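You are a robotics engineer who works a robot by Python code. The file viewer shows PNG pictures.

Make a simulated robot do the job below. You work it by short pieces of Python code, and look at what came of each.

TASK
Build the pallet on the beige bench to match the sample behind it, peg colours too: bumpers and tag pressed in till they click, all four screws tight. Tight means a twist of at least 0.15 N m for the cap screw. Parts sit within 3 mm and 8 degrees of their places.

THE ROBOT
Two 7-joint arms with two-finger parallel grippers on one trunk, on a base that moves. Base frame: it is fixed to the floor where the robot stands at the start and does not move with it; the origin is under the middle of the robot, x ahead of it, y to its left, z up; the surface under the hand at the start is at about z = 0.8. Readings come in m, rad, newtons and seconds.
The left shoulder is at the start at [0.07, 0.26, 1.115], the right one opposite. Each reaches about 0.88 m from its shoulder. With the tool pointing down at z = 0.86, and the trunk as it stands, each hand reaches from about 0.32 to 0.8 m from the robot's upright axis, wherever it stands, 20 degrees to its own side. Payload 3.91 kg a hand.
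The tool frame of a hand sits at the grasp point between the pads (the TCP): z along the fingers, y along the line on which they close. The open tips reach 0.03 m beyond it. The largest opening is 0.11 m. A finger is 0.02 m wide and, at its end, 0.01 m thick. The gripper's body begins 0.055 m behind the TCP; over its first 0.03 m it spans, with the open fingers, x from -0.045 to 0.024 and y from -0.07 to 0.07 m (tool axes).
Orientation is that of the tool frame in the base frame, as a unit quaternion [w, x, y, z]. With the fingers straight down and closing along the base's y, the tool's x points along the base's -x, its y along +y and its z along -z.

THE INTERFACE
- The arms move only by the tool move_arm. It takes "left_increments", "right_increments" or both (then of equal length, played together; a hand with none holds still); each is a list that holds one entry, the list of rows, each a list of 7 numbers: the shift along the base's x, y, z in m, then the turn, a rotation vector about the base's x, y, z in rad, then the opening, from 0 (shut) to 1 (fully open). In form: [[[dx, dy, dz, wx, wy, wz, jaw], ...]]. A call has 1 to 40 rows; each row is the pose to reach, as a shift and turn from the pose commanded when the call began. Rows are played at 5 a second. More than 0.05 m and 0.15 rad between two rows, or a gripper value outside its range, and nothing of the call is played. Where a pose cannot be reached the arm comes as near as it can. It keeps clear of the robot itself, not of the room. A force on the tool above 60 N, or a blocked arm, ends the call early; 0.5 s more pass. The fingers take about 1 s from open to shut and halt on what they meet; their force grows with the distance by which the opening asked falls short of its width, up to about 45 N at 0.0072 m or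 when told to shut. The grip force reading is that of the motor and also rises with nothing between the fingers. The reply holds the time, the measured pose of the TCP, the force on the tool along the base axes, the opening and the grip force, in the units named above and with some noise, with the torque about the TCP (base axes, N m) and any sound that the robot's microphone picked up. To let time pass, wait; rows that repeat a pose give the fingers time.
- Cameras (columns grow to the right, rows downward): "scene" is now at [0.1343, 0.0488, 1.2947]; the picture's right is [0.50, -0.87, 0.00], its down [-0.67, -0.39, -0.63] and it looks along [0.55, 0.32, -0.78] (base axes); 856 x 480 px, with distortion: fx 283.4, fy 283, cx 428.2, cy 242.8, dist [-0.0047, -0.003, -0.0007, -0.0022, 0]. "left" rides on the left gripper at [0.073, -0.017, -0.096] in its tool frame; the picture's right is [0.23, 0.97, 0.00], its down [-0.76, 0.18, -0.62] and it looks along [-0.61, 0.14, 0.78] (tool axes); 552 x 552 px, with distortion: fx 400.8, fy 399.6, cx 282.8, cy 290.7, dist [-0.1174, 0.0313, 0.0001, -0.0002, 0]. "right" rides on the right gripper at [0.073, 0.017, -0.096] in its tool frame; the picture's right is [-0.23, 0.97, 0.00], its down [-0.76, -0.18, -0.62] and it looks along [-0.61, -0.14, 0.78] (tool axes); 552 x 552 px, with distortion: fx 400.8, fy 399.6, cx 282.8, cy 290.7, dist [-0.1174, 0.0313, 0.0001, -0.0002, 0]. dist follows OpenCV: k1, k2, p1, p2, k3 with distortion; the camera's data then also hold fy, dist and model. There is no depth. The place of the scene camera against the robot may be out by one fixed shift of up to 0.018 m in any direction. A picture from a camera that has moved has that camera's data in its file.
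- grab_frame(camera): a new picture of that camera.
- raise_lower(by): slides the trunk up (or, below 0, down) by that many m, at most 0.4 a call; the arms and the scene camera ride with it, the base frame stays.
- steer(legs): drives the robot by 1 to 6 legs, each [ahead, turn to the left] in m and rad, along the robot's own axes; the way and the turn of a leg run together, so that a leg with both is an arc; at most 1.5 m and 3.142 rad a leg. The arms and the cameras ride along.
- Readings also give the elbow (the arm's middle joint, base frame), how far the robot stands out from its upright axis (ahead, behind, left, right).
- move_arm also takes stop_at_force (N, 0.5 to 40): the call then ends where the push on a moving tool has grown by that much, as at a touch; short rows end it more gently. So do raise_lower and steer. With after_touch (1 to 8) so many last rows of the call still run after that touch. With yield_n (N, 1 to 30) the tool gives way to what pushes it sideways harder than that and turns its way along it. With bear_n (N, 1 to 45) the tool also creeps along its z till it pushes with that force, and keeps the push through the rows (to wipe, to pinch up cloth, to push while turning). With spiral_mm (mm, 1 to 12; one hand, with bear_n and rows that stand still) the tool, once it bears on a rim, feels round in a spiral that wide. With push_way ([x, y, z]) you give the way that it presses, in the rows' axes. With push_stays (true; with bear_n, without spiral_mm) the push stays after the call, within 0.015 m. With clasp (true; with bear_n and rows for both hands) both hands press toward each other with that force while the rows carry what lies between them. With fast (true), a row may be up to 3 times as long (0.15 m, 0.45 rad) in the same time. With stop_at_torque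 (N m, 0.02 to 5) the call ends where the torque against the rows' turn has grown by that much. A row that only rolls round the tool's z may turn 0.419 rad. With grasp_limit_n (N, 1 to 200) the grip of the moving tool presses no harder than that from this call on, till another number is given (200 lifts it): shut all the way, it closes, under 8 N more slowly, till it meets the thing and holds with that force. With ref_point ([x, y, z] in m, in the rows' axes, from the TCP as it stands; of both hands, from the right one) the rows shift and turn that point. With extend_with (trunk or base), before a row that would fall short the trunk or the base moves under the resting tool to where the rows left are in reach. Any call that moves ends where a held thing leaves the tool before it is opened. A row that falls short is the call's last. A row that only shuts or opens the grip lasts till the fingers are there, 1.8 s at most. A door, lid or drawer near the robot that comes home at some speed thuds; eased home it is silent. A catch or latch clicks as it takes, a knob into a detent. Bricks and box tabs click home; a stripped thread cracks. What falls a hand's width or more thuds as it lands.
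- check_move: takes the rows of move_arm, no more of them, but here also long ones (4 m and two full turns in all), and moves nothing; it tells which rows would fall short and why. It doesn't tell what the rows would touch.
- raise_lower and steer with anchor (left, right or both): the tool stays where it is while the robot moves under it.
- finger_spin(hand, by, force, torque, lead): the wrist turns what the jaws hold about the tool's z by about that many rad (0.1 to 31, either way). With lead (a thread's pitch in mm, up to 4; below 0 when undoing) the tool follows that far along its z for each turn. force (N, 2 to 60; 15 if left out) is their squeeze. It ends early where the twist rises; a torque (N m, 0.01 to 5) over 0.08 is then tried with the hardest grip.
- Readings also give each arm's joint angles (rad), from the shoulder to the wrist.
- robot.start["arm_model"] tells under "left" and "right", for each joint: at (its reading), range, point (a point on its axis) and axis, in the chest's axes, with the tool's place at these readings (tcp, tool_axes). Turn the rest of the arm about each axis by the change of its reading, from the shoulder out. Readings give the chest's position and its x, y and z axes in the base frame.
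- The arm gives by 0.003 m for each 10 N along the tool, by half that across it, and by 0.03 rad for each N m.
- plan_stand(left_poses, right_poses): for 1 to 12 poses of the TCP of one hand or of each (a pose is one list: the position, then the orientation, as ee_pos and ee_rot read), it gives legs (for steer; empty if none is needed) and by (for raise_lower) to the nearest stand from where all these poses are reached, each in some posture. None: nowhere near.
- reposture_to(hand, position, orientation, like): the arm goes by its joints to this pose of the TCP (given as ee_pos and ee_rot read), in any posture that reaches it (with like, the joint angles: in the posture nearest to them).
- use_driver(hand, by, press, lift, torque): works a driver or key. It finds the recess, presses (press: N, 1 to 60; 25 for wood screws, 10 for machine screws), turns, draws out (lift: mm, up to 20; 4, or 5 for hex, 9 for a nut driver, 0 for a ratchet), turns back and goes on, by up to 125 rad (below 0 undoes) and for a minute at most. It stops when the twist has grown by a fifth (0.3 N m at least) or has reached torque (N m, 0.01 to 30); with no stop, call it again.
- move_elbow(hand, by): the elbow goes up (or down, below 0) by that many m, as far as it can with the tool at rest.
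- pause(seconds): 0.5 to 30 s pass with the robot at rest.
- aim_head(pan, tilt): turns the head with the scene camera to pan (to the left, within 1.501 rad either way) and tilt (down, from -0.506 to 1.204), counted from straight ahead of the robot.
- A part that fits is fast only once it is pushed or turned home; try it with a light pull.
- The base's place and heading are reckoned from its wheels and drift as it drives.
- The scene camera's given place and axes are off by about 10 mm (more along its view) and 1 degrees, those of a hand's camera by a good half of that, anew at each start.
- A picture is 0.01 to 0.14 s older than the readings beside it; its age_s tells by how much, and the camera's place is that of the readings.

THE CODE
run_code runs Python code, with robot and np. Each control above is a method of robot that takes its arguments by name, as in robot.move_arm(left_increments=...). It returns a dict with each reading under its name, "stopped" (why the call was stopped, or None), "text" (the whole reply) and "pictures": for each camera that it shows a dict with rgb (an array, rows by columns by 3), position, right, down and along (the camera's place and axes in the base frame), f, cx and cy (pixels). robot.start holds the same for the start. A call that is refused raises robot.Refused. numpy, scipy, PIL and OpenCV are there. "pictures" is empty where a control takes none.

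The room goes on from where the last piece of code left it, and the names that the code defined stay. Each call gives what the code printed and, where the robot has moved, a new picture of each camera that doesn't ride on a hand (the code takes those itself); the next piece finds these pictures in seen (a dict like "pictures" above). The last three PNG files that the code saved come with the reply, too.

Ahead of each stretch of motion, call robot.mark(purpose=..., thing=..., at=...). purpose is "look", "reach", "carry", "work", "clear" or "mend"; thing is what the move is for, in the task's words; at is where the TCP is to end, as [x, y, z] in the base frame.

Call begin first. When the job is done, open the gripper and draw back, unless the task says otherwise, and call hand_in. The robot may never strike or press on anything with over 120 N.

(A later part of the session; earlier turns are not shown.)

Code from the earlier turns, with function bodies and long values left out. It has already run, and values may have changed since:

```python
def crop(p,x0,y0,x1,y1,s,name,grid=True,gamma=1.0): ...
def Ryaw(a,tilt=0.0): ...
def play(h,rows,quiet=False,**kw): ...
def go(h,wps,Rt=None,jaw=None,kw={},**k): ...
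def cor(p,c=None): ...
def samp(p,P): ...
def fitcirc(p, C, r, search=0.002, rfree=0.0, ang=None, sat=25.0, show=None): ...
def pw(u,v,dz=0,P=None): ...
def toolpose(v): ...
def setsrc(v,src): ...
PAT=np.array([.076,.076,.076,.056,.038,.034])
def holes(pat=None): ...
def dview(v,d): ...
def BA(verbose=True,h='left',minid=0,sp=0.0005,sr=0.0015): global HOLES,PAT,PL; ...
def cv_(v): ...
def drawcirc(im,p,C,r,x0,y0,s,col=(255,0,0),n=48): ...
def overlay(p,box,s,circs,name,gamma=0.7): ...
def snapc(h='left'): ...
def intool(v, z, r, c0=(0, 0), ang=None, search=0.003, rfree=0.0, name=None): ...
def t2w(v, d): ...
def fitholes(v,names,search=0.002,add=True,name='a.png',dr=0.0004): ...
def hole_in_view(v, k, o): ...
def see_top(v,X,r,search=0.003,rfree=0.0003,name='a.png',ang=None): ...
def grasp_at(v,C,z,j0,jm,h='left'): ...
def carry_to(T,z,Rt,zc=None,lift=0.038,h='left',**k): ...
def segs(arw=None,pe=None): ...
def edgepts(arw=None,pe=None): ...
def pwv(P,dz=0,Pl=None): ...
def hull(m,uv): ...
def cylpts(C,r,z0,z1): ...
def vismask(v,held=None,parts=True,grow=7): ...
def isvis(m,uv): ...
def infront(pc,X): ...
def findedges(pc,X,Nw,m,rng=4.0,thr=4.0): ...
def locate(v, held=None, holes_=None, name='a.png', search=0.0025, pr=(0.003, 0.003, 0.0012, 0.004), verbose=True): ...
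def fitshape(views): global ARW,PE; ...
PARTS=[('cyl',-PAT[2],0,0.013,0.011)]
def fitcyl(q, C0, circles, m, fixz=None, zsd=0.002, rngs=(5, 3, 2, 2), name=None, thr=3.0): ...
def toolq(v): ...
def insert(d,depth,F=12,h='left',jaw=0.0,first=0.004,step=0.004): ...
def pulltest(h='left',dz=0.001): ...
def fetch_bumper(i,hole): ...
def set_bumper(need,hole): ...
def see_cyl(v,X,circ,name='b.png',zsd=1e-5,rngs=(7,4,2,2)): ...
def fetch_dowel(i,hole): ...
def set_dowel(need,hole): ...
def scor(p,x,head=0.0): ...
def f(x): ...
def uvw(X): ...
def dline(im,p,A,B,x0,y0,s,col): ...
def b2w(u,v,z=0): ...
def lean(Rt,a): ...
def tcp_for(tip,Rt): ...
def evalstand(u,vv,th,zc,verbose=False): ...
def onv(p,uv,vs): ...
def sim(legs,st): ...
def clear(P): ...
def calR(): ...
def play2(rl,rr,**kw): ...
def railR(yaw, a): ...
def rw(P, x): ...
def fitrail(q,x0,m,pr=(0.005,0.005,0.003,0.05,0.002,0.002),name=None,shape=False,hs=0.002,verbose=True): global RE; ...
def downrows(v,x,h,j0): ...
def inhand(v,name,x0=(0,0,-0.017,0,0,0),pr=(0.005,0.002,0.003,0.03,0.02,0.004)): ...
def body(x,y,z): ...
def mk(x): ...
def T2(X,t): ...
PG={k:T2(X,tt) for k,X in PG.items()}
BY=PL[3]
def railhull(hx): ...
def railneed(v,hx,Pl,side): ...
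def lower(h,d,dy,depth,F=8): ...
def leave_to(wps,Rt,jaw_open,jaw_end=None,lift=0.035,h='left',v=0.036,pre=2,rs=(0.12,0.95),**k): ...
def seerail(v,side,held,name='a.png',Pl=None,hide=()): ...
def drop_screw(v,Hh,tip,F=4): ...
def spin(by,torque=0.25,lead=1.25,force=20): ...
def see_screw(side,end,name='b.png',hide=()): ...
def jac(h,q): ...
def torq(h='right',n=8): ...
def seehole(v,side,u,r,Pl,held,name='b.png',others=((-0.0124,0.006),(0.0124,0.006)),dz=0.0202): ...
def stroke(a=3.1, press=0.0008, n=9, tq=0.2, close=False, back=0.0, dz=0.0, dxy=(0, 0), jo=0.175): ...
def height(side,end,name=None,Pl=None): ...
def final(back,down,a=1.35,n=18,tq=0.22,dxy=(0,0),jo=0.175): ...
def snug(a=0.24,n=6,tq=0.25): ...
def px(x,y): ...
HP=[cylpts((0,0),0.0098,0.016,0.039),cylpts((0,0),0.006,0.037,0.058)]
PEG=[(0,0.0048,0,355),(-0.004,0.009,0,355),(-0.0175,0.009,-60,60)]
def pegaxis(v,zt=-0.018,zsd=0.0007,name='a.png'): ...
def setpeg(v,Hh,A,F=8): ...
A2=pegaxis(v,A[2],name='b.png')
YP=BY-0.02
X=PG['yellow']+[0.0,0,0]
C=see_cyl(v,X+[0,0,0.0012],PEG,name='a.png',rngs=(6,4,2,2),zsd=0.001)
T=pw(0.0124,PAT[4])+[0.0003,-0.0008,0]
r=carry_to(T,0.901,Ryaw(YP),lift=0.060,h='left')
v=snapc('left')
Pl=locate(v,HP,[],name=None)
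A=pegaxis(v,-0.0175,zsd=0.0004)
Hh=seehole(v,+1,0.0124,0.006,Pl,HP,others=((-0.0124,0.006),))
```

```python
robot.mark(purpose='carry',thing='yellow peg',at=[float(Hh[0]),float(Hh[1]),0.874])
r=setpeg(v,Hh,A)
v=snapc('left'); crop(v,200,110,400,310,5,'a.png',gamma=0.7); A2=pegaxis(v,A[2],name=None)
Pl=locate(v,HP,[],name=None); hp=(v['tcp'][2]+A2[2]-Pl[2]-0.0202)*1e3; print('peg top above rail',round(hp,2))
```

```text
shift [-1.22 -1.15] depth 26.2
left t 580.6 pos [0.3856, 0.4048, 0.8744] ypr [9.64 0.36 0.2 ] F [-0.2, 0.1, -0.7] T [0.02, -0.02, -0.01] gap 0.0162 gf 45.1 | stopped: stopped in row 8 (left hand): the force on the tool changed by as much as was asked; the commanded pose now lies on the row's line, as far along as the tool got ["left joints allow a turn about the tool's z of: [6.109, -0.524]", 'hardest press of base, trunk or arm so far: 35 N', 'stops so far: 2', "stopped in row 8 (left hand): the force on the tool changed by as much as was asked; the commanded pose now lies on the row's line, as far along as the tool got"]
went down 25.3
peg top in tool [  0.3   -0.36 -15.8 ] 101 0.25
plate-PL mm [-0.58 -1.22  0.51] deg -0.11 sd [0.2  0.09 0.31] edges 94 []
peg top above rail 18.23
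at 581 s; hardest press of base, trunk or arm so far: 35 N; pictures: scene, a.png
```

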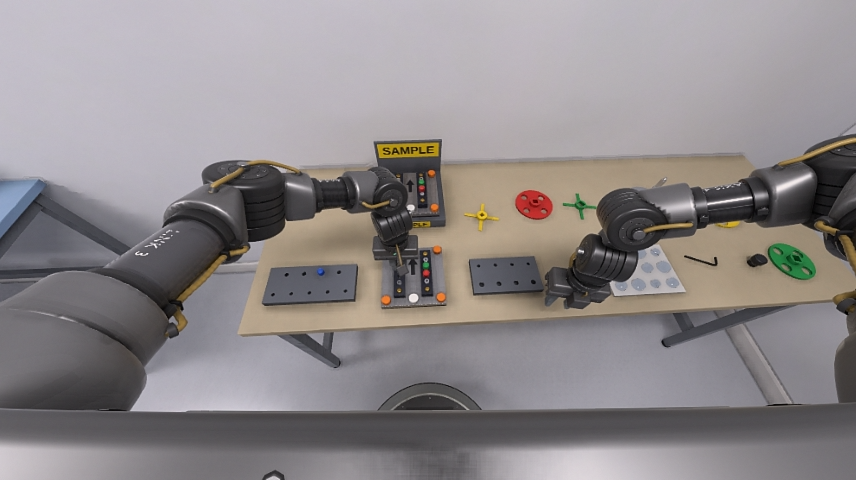

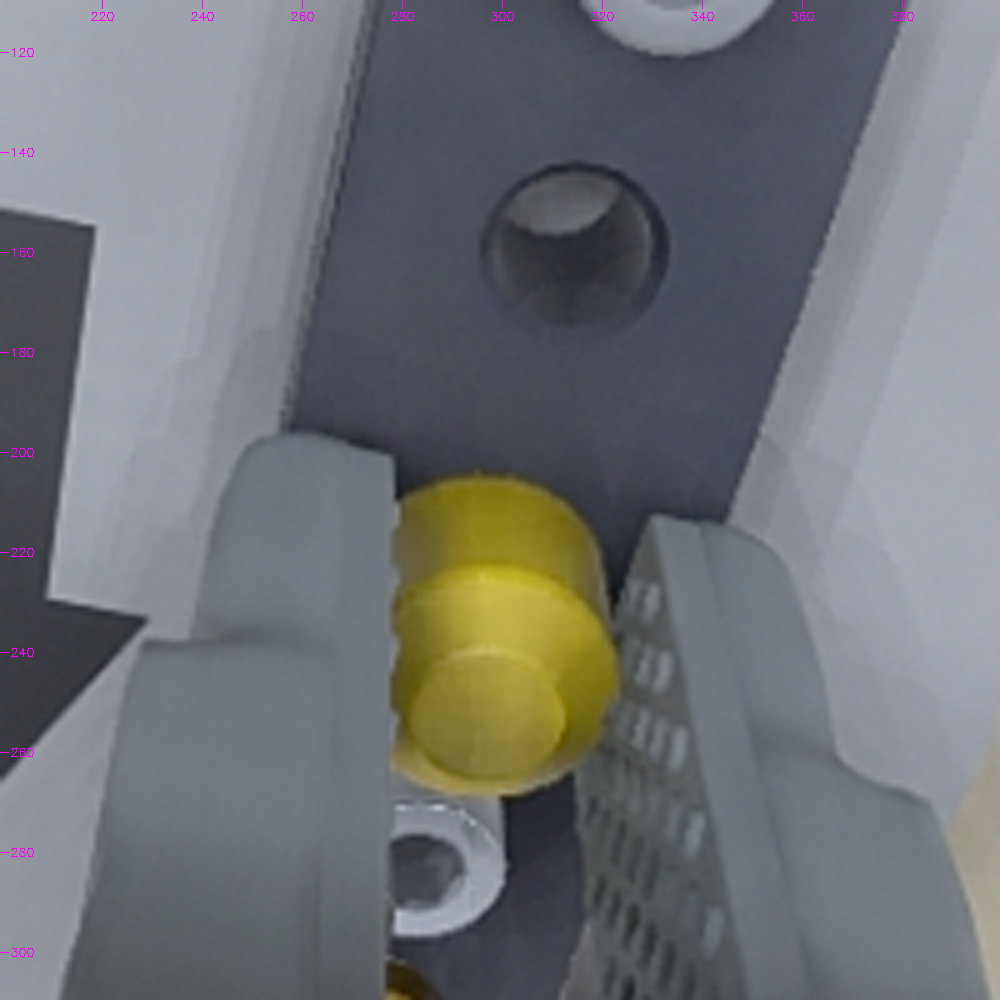

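```python
PARTS.append(('cyl',0.0124,PAT[4],0.0095,0.039))
X=PG['blue']+[-0.0005,0,0]
robot.mark(purpose='reach',thing='blue peg',at=[float(X[0]),float(X[1]),0.879])
r=leave_to([(X[0],X[1],0.908),(X[0],X[1],0.879)],Ryaw(YP),0.24,0.29,lift=0.038,h='left')
v=snapc('left'); C=see_cyl(v,X+[0,0,0.0012],PEG,name='a.png',rngs=(6,4,2,2),zsd=0.001)
```

```text
left t 584.6 pos [0.3507, 0.6286, 0.8781] ypr [ 9.76 -0.32  0.26] F [-0.9, 0.7, -1.1] T [0.02, -0.01, -0.05] gap 0.0317 gf 0.1 | stopped: None ["left joints allow a turn about the tool's z of: [5.585, -0.698]", 'hardest press of base, trunk or arm so far: 35 N', 'stops so far: 2']
part [0.351  0.629  0.8383] 166 0.25 from tcp [  0.33   0.41 -39.76]
at 585 s; hardest press of base, trunk or arm so far: 35 N; pictures: scene, a.png
```

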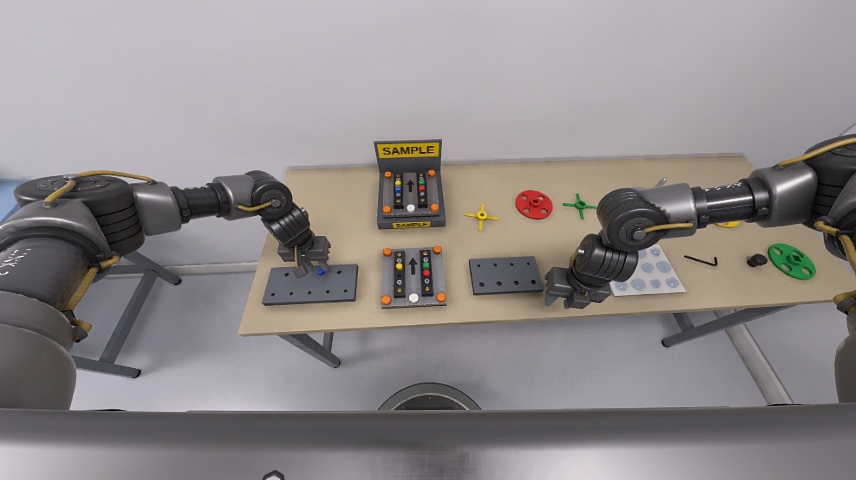

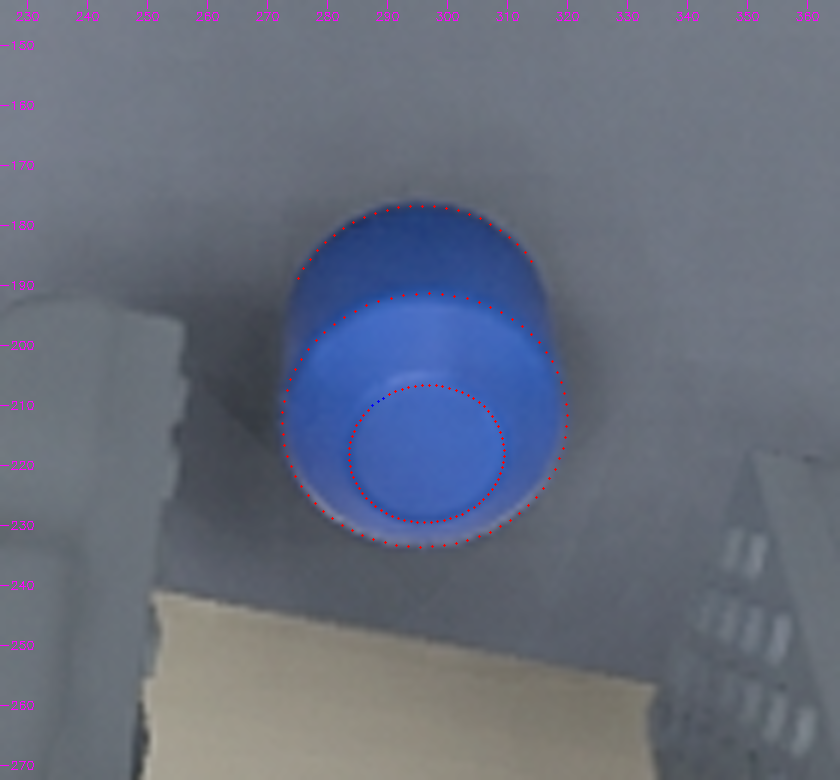

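```python
robot.mark(purpose='reach',thing='blue peg',at=[float(C[0]),float(C[1]),0.856])
r=grasp_at(v,C,C[2]+0.018,0.29,0.22,h='left')
assert 0.013<r['left_finger_gap']<0.020
T=pw(-0.0124,PAT[4])+[0.0,-0.0008,0]
robot.mark(purpose='carry',thing='blue peg',at=[float(T[0]),float(T[1]),0.902])
r=carry_to(T,0.902,Ryaw(YP),lift=0.060,h='left')
print(r['left_joint angles'])
v=snapc('left')
Pl=locate(v,HP,[],name=None)
A=pegaxis(v,-0.0170,zsd=0.0004)
Hh=seehole(v,+1,-0.0124,0.006,Pl,HP,others=())
print('hole - axis',np.round((Hh-v['tcp']-t2w(v,A))*1e3,2))
```

```text
left t 586.7 pos [0.3508, 0.6291, 0.8569] ypr [ 9.76 -0.2   0.36] F [-0.5, -0.4, 0.2] T [0.01, -0.03, 0.02] gap 0.0164 gf 45.0 | stopped: None ["left joints allow a turn about the tool's z of: [5.585, -0.873]", 'hardest press of base, trunk or arm so far: 35 N', 'stops so far: 2']
left t 589.5 pos [0.3598, 0.4011, 0.9017] ypr [ 9.76 -0.13 -0.22] F [0.4, 0.3, 0.3] T [-0.04, 0.02, 0.04] gap 0.0164 gf 44.8 | stopped: None ["left joints allow a turn about the tool's z of: [6.109, -0.349]", 'hardest press of base, trunk or arm so far: 35 N', 'stops so far: 2']
[1.189, 0.192, -1.766, 1.408, -1.237, -0.328, 2.805]
plate-PL mm [-1.06 -0.12 -0.25] deg -0.32 sd [0.21 0.08 0.28] edges 109 []
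peg top in tool [ -0.8   -0.44 -16.82] 116 0.28
target off mm [0.56 0.8  0.  ] 0.6
hole - axis [  1.74   1.41 -45.28]
at 589 s; hardest press of base, trunk or arm so far: 35 N; pictures: scene, a.png, b.png
```

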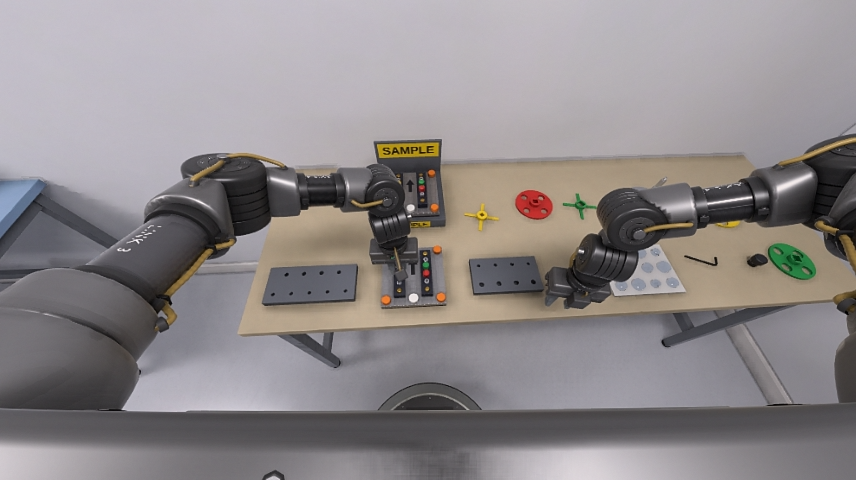

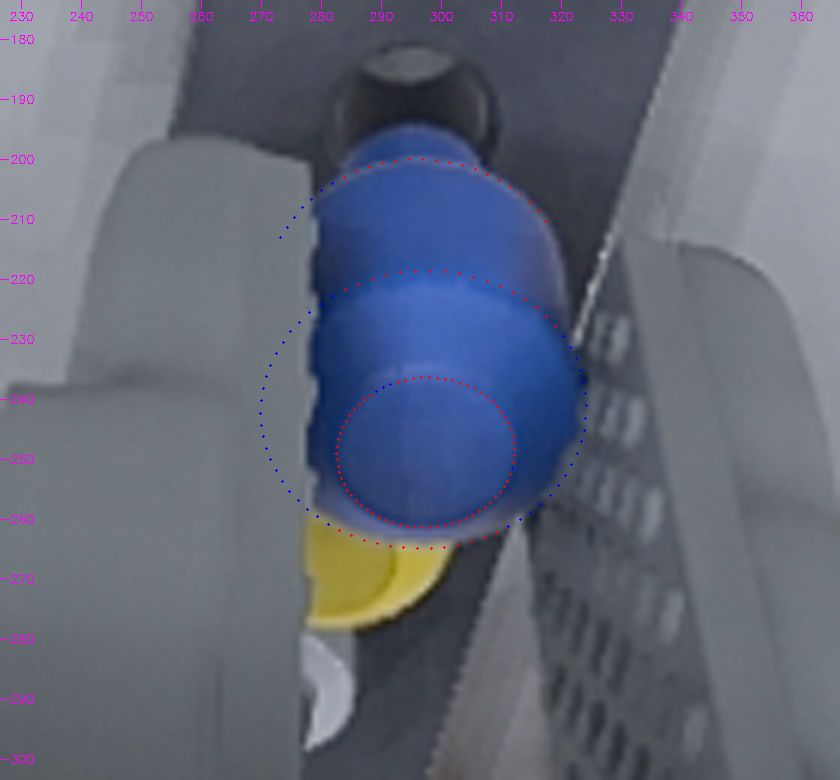

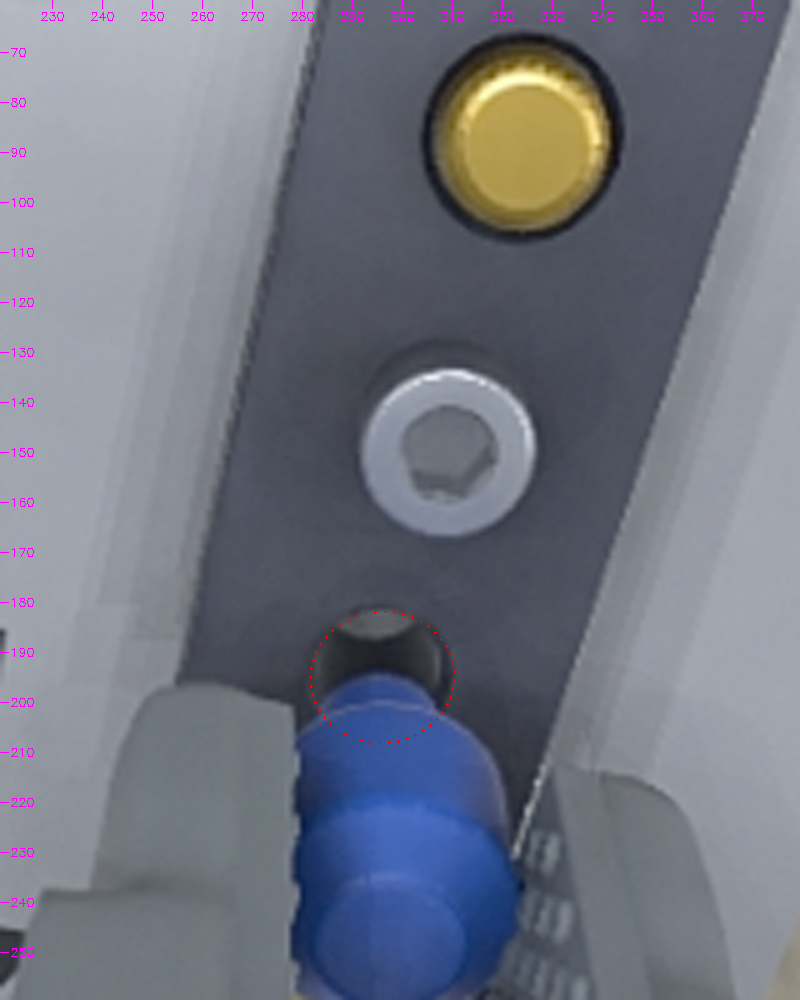

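```python
Hh=Hh+[-0.0004,-0.0003,0]
robot.mark(purpose='carry',thing='blue peg',at=[float(Hh[0]),float(Hh[1]),0.875])
r=setpeg(v,Hh,A)
v=snapc('left'); crop(v,200,110,400,310,5,'a.png',gamma=0.7); A2=pegaxis(v,A[2],name=None)
Pl=locate(v,HP,[],name=None); hp=(v['tcp'][2]+A2[2]-Pl[2]-0.0202)*1e3; print('peg top above rail',round(hp,2))
```

```text
shift [1.34 1.11] depth 27.8
left t 591.2 pos [0.3607, 0.4016, 0.8873] ypr [ 9.76 -0.14 -0.33] F [-2.1, -1.8, -0.3] T [-0.07, 0.07, -0.02] gap 0.0164 gf 44.8 | stopped: stopped in row 6 (left hand): the force on the tool changed by as much as was asked; the commanded pose now lies on the row's line, as far along as the tool got ["left joints allow a turn about the tool's z of: [6.109, -0.349]", 'hardest press of base, trunk or arm so far: 35 N', 'stops so far: 2', "stopped in row 6 (left hand): the force on the tool changed by as much as was asked; the commanded pose now lies on the row's line, as far along as the tool got"]
went down 14.4
peg top in tool [ -0.95  -0.49 -16.5 ] 117 0.26
plate-PL mm [-1.34 -0.51  0.76] deg -0.29 sd [0.21 0.08 0.28] edges 97 []
peg top above rail 30.17
at 591 s; hardest press of base, trunk or arm so far: 35 N; pictures: scene, a.png
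```

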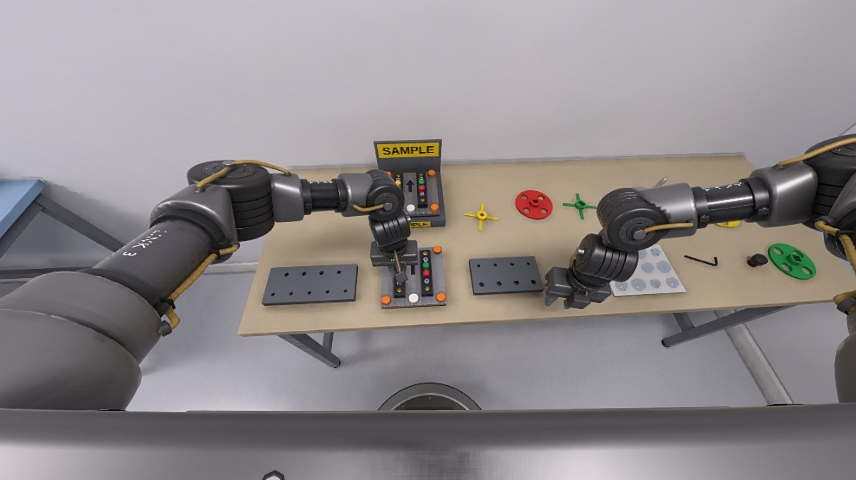

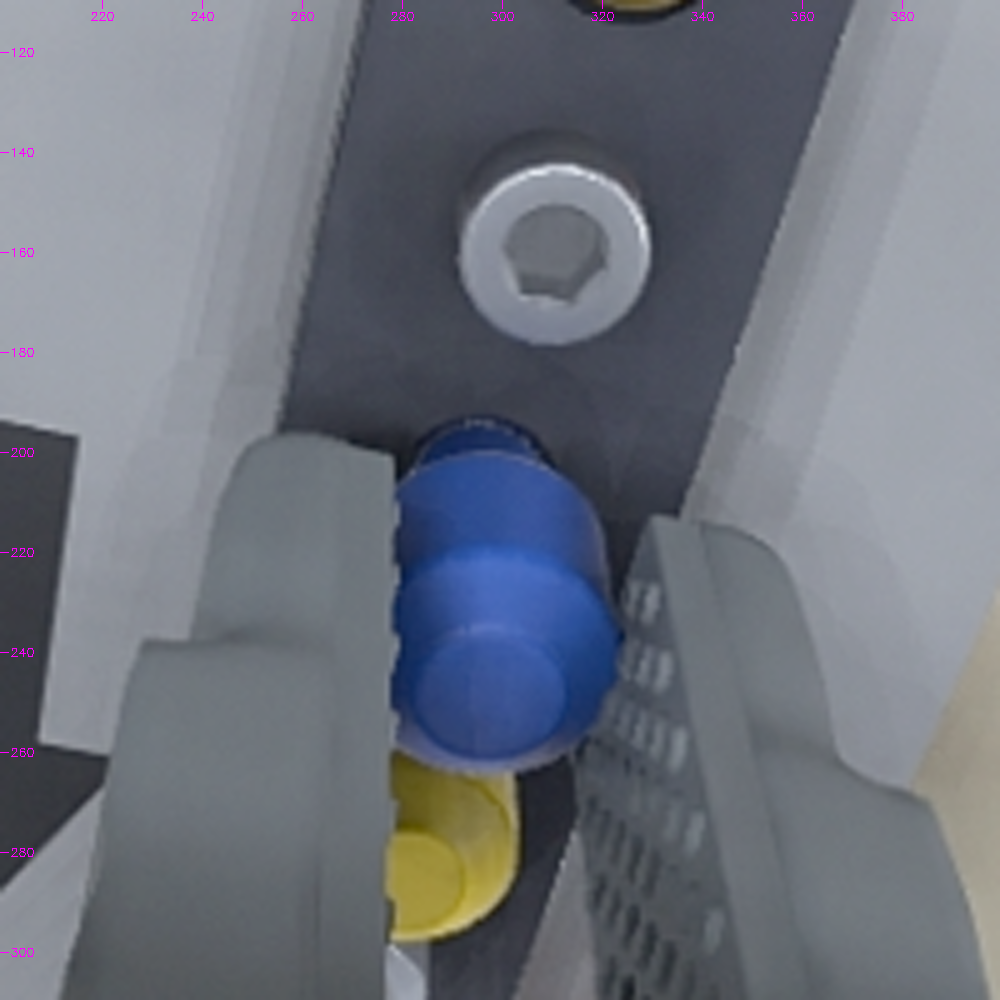

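```python
z0=v['tcp'][2]
r=play('left',[[-0.0005,-0.0004,-z,0,0,0,0] for z in (0.001,0.004,0.008,0.012,0.0155)],stop_at_force=8)
v=snapc('left'); crop(v,200,110,400,310,5,'a.png',gamma=0.7); A2=pegaxis(v,A[2],name=None)
Pl=locate(v,HP,[],name=None); hp=(v['tcp'][2]+A2[2]-Pl[2]-0.0202)*1e3; print('down',z0-v['tcp'][2],'peg top above rail',round(hp,2))
```

```text
left t 593.1 pos [0.3604, 0.4013, 0.8768] ypr [ 9.76 -0.25 -0.21] F [-0.2, 0.7, 0.1] T [-0.02, 0.0, -0.01] gap 0.0164 gf 44.7 | stopped: stopped in row 5 (left hand): the force on the tool changed by as much as was asked; the commanded pose now lies on the row's line, as far along as the tool got ["left joints allow a turn about the tool's z of: [6.109, -0.349]", 'hardest press of base, trunk or arm so far: 35 N', 'stops so far: 2', "stopped in row 5 (left hand): the force on the tool changed by as much as was asked; the commanded pose now lies on the row's line, as far along as the tool got"]
peg top in tool [ -0.37  -0.3  -17.35] 117 0.29
plate-PL mm [-1.55 -0.62  1.05] deg -0.32 sd [0.21 0.08 0.27] edges 84 []
down 0.010499999999999954 peg top above rail 18.54
at 593 s; hardest press of base, trunk or arm so far: 35 N; pictures: scene, a.png
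```

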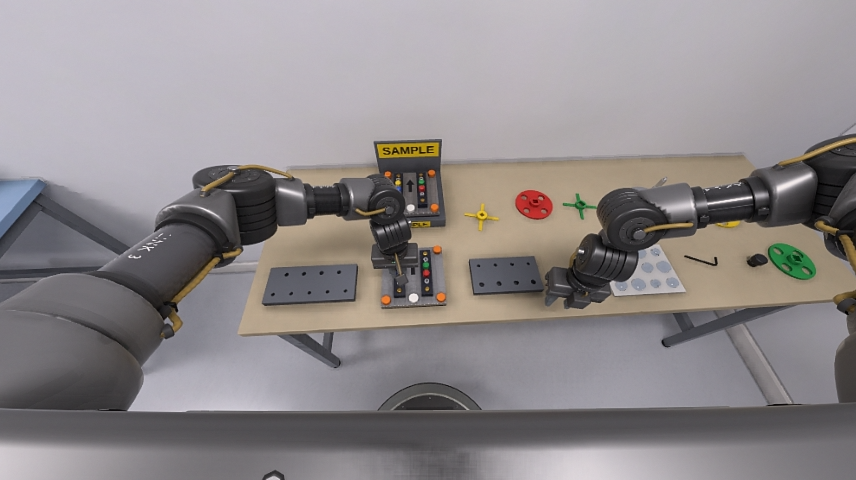

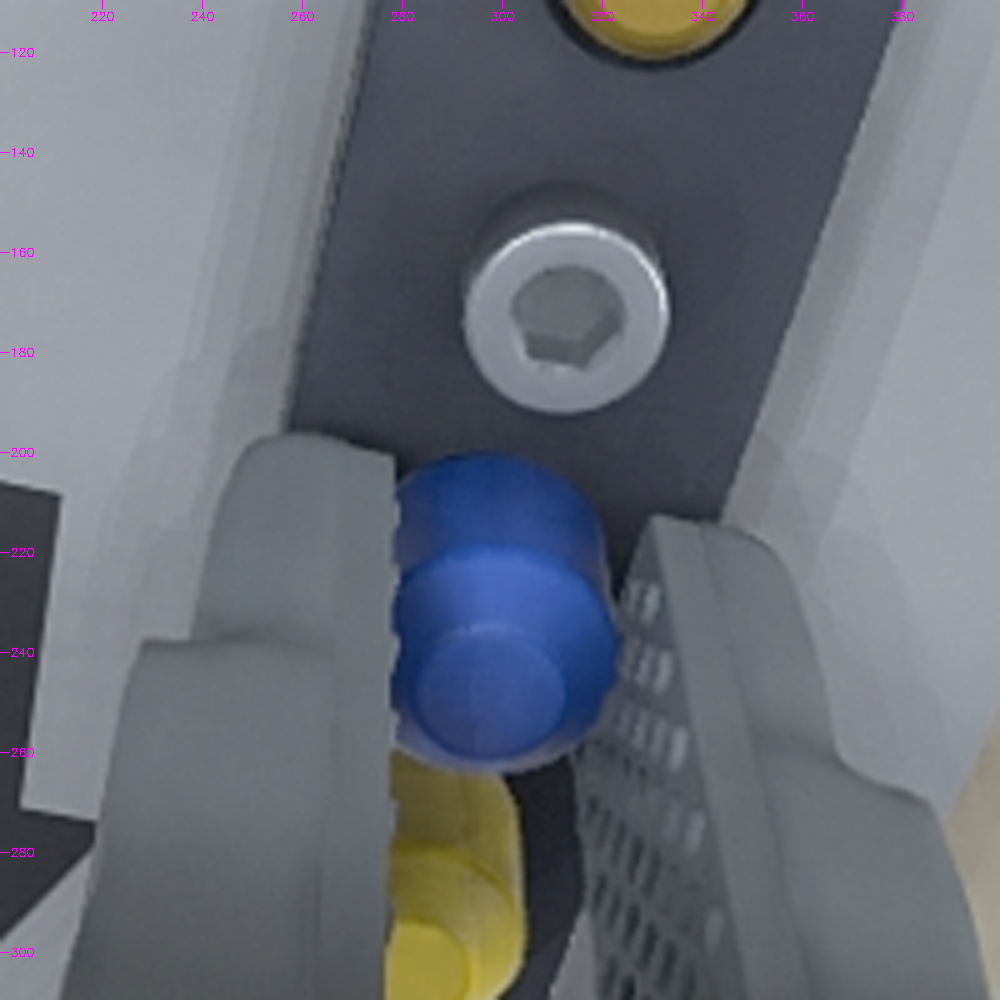

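```python
PARTS.append(('cyl',-0.0124,PAT[4],0.0095,0.039))
robot.mark(purpose='clear',thing='blue peg',at=[0.32,0.45,1.02])
r=leave_to([(0.32,0.45,1.02)],None,0.24,0.8,lift=0.06,h='left')
v=snapc('left'); crop(v,0,0,552,420,2,'a.png',gamma=0.75)
sc=robot.grab_frame(camera='scene')['pictures']['scene']; sc['cam']='scene'; crop(sc,365,160,460,315,8,'s.png',gamma=0.8)
```

```text
left t 595.6 pos [0.3356, 0.4351, 0.9922] ypr [ 9.64 -0.03 -0.34] F [0.0, 0.2, 0.4] T [0.01, 0.03, -0.01] gap 0.0882 gf 0.1 | stopped: None ['left hand out of reach, approached as far as the arm can: row 8 (row 8: joint 5, 7 at its end (1 is at the shoulder); short by 0.025 m and 0.0 rad)', "left joints allow a turn about the tool's z of: [6.283, 0.0]", 'hardest press of base, trunk or arm so far: 35 N', 'stops so far: 2']
at 596 s; hardest press of base, trunk or arm so far: 35 N; pictures: scene, a.png, s.png
```

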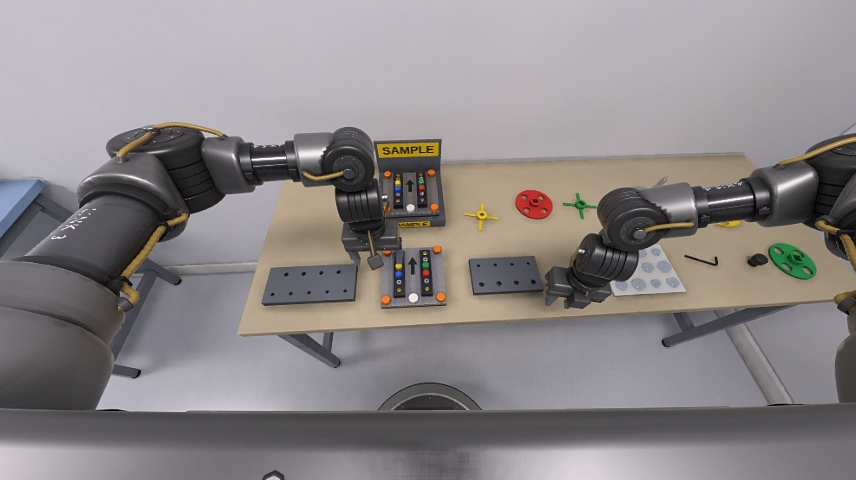

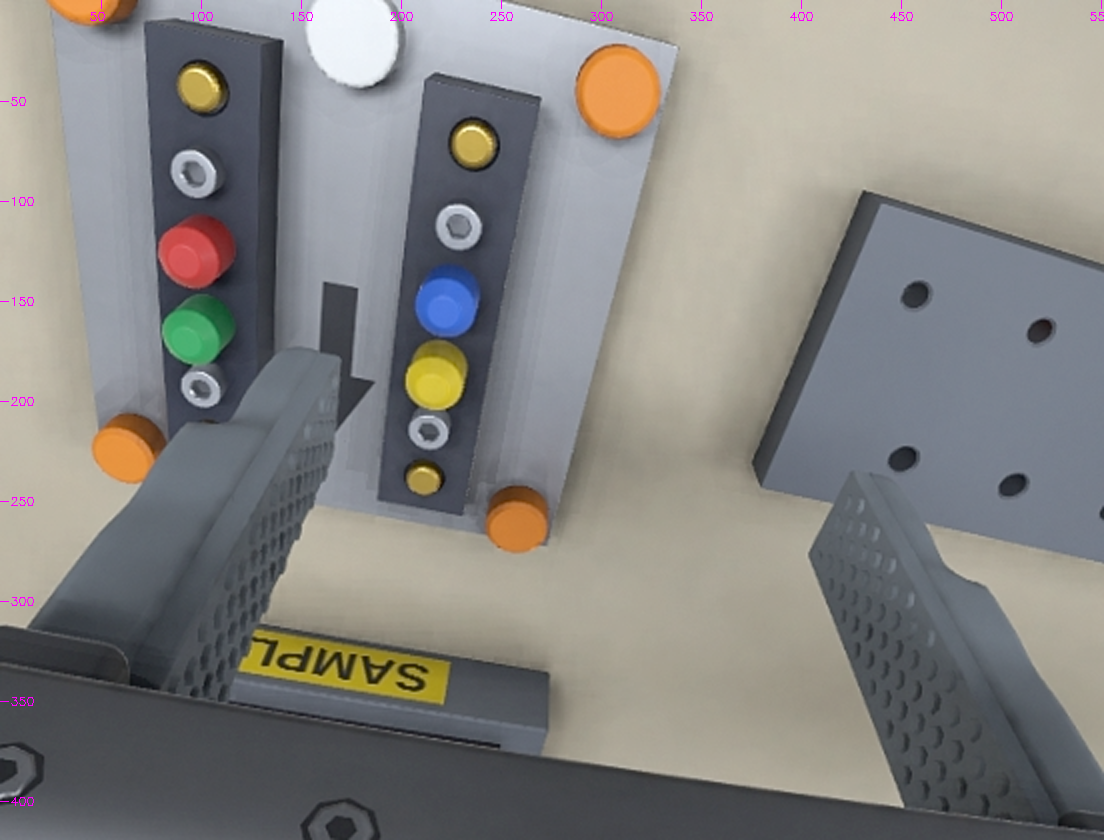

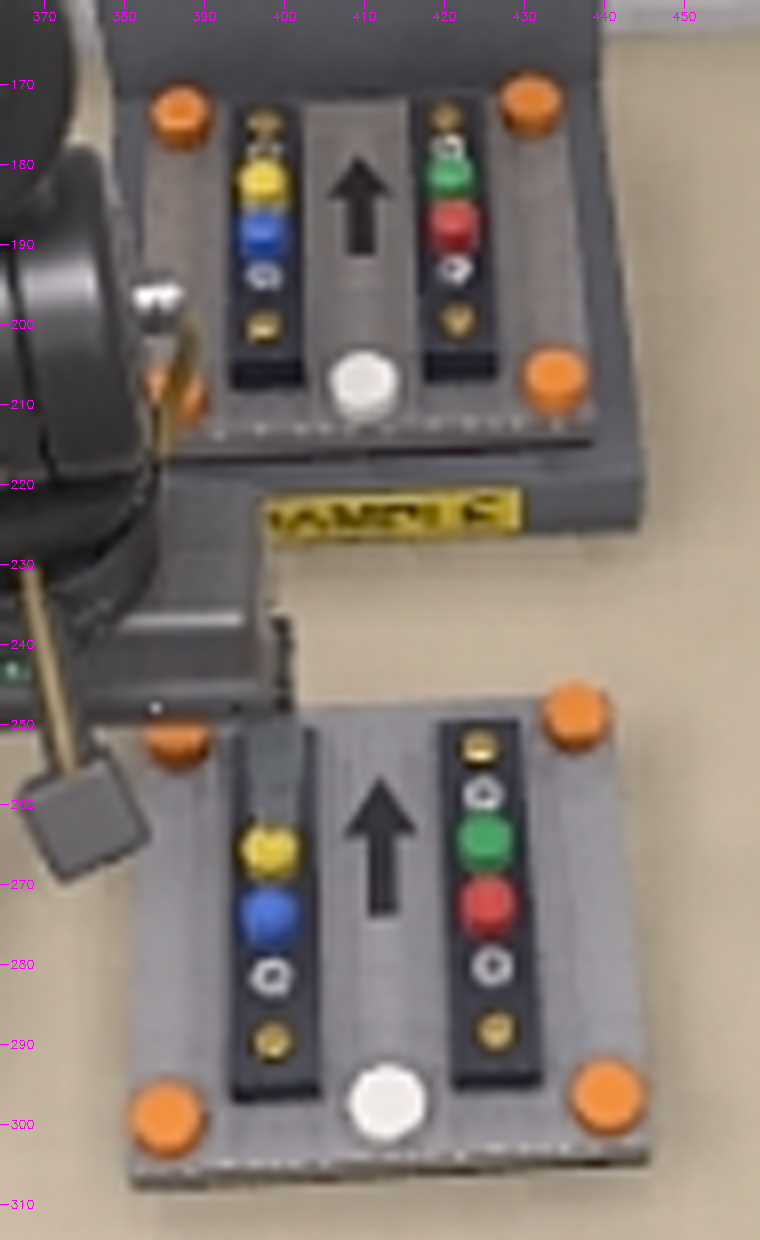

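```python
pc=cor(v); Pl=locate(v,None,[],name=None); m=vismask(v,parts=False,grow=3); circ=[]
for k,u_,s_ in (('yellow',0.0124,1),('blue',-0.0124,1),('green',0.0124,-1),('red',-0.0124,-1)):
    X=pw(u_,s_*PAT[4],0.0202+0.018,Pl); C,n,e=fitcyl(pc,X,PEG[:2],m,zsd=1e-5,rngs=(4,3,2)); print(k,'off mm',np.round((C-X)[:2]*1e3,2),n); circ+=[(C,0.0048)]
for u_ in (PAT[5],-PAT[5]):
    for s_ in (1,-1):
        X=pw(u_,s_*PAT[4],0.0202+0.0075,Pl); C,rf,s=fitcirc(pc,X,0.0064,search=0.002); print('screw',round(u_,3),s_,np.round((C-X)[:2]*1e3,2),round(s,2)); circ+=[(C,0.0064)]
overlay(pc,(40,20,300,270),4,circ,'a.png')
robot.mark(purpose='clear',thing='pallet',at=[0.31,0.62,0.99])
r=go('left',[(0.31,0.62,0.99)],None,0.8)
sc=robot.grab_frame(camera='scene')['pictures']['scene']; crop(sc,250,130,570,330,4,'s.png',gamma=0.85)
```

```text
plate-PL mm [-1.03 -0.43 -0.31] deg -0.25 sd [0.26 0.12 0.45] edges 112 []
yellow off mm [0.73 0.33] 130
blue off mm [0.63 0.38] 144
green off mm [0.92 0.09] 136
red off mm [0.64 0.54] 126
screw 0.034 1 [0.19 0.12] 0.8
screw 0.034 -1 [0.13 0.1 ] 0.82
screw -0.034 1 [0.13 0.15] 0.83
screw -0.034 -1 [0.16 0.07] 0.84
left t 597.5 pos [0.3088, 0.6204, 0.9881] ypr [ 9.76 -0.03 -0.34] F [-0.4, -0.5, 0.5] T [-0.02, 0.03, 0.01] gap 0.0882 gf 0.1 | stopped: None ["left joints allow a turn about the tool's z of: [5.76, -0.349]", 'hardest press of base, trunk or arm so far: 35 N', 'stops so far: 2']
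at 597 s; hardest press of base, trunk or arm so far: 35 N; pictures: scene, a.png, s.png
```

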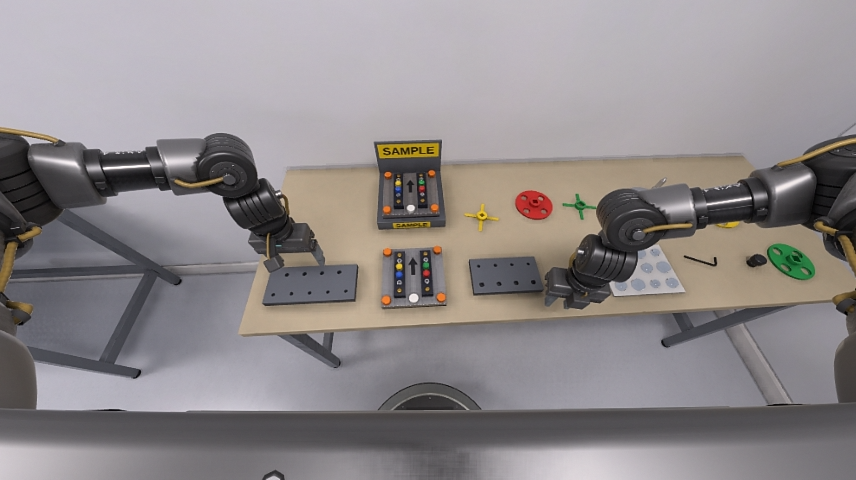

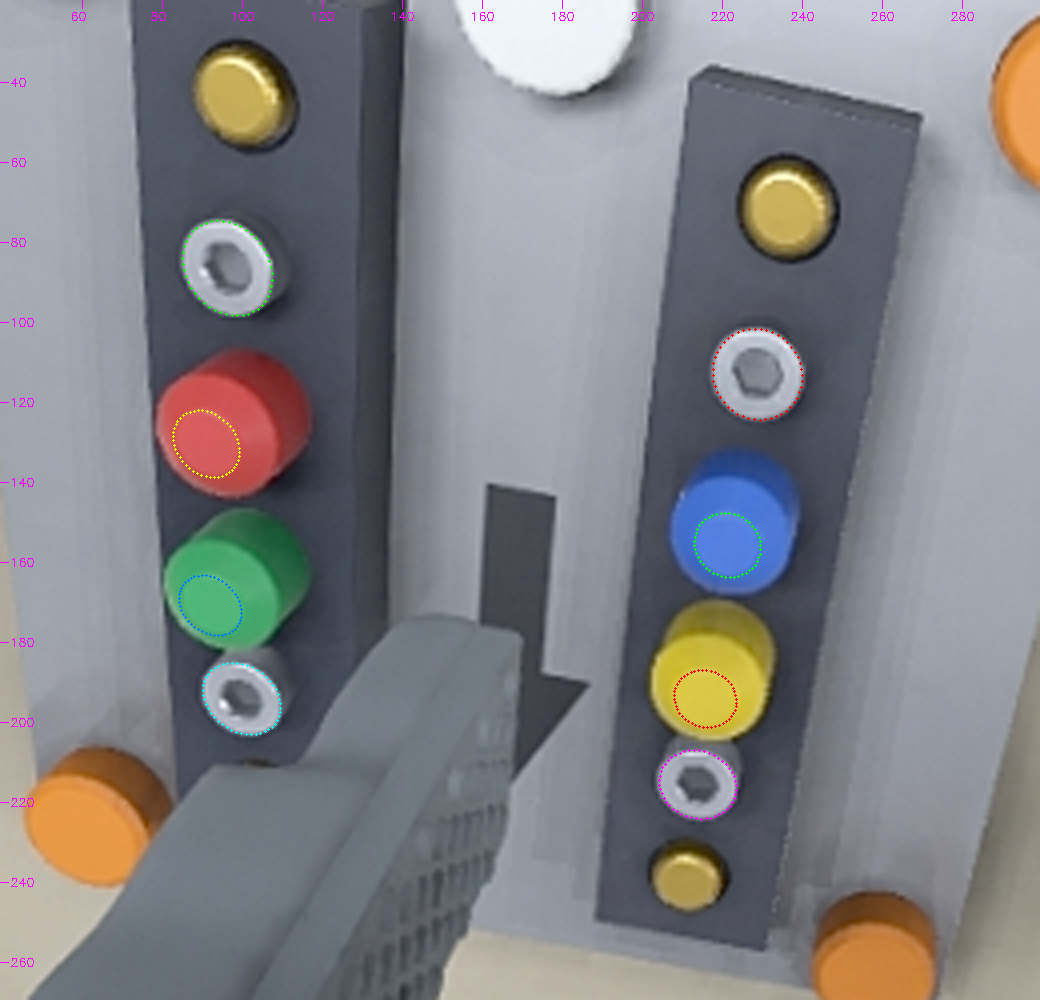

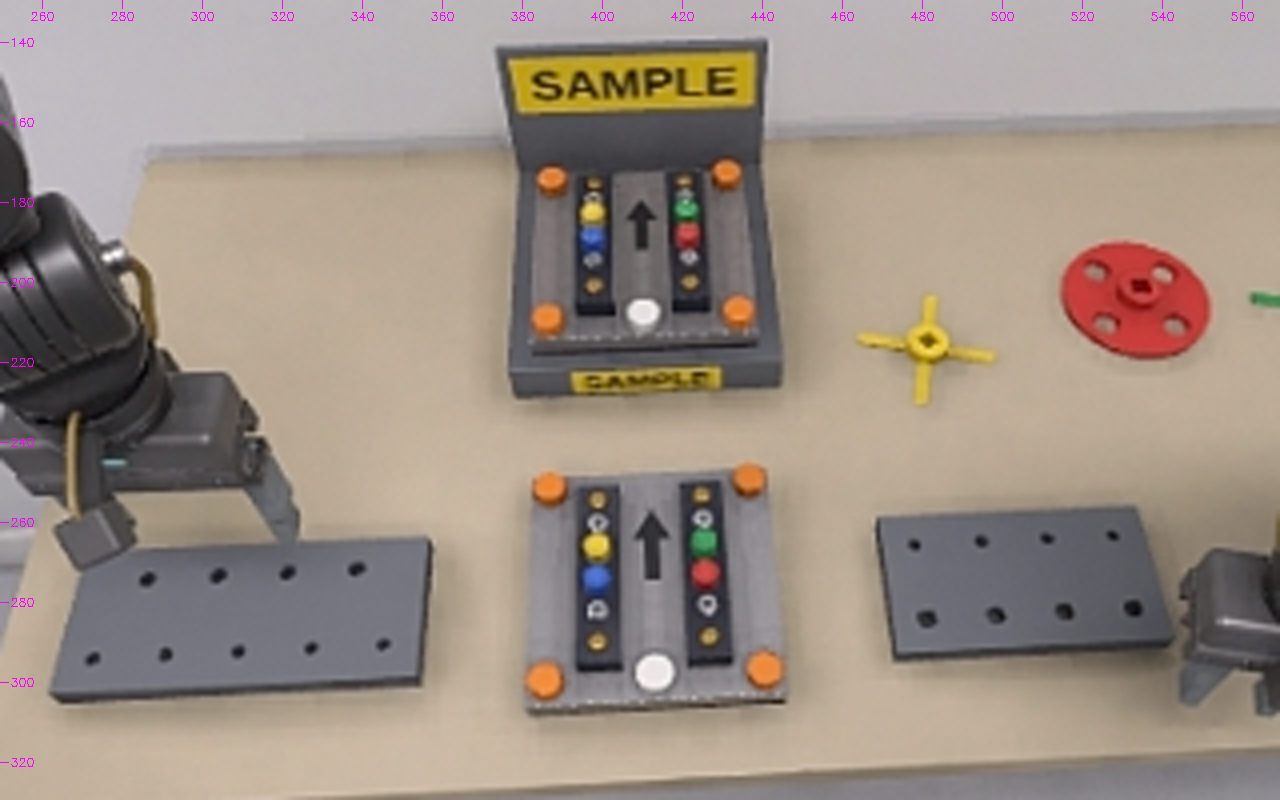

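Request:
hand_in()

```text
Handed in.
```

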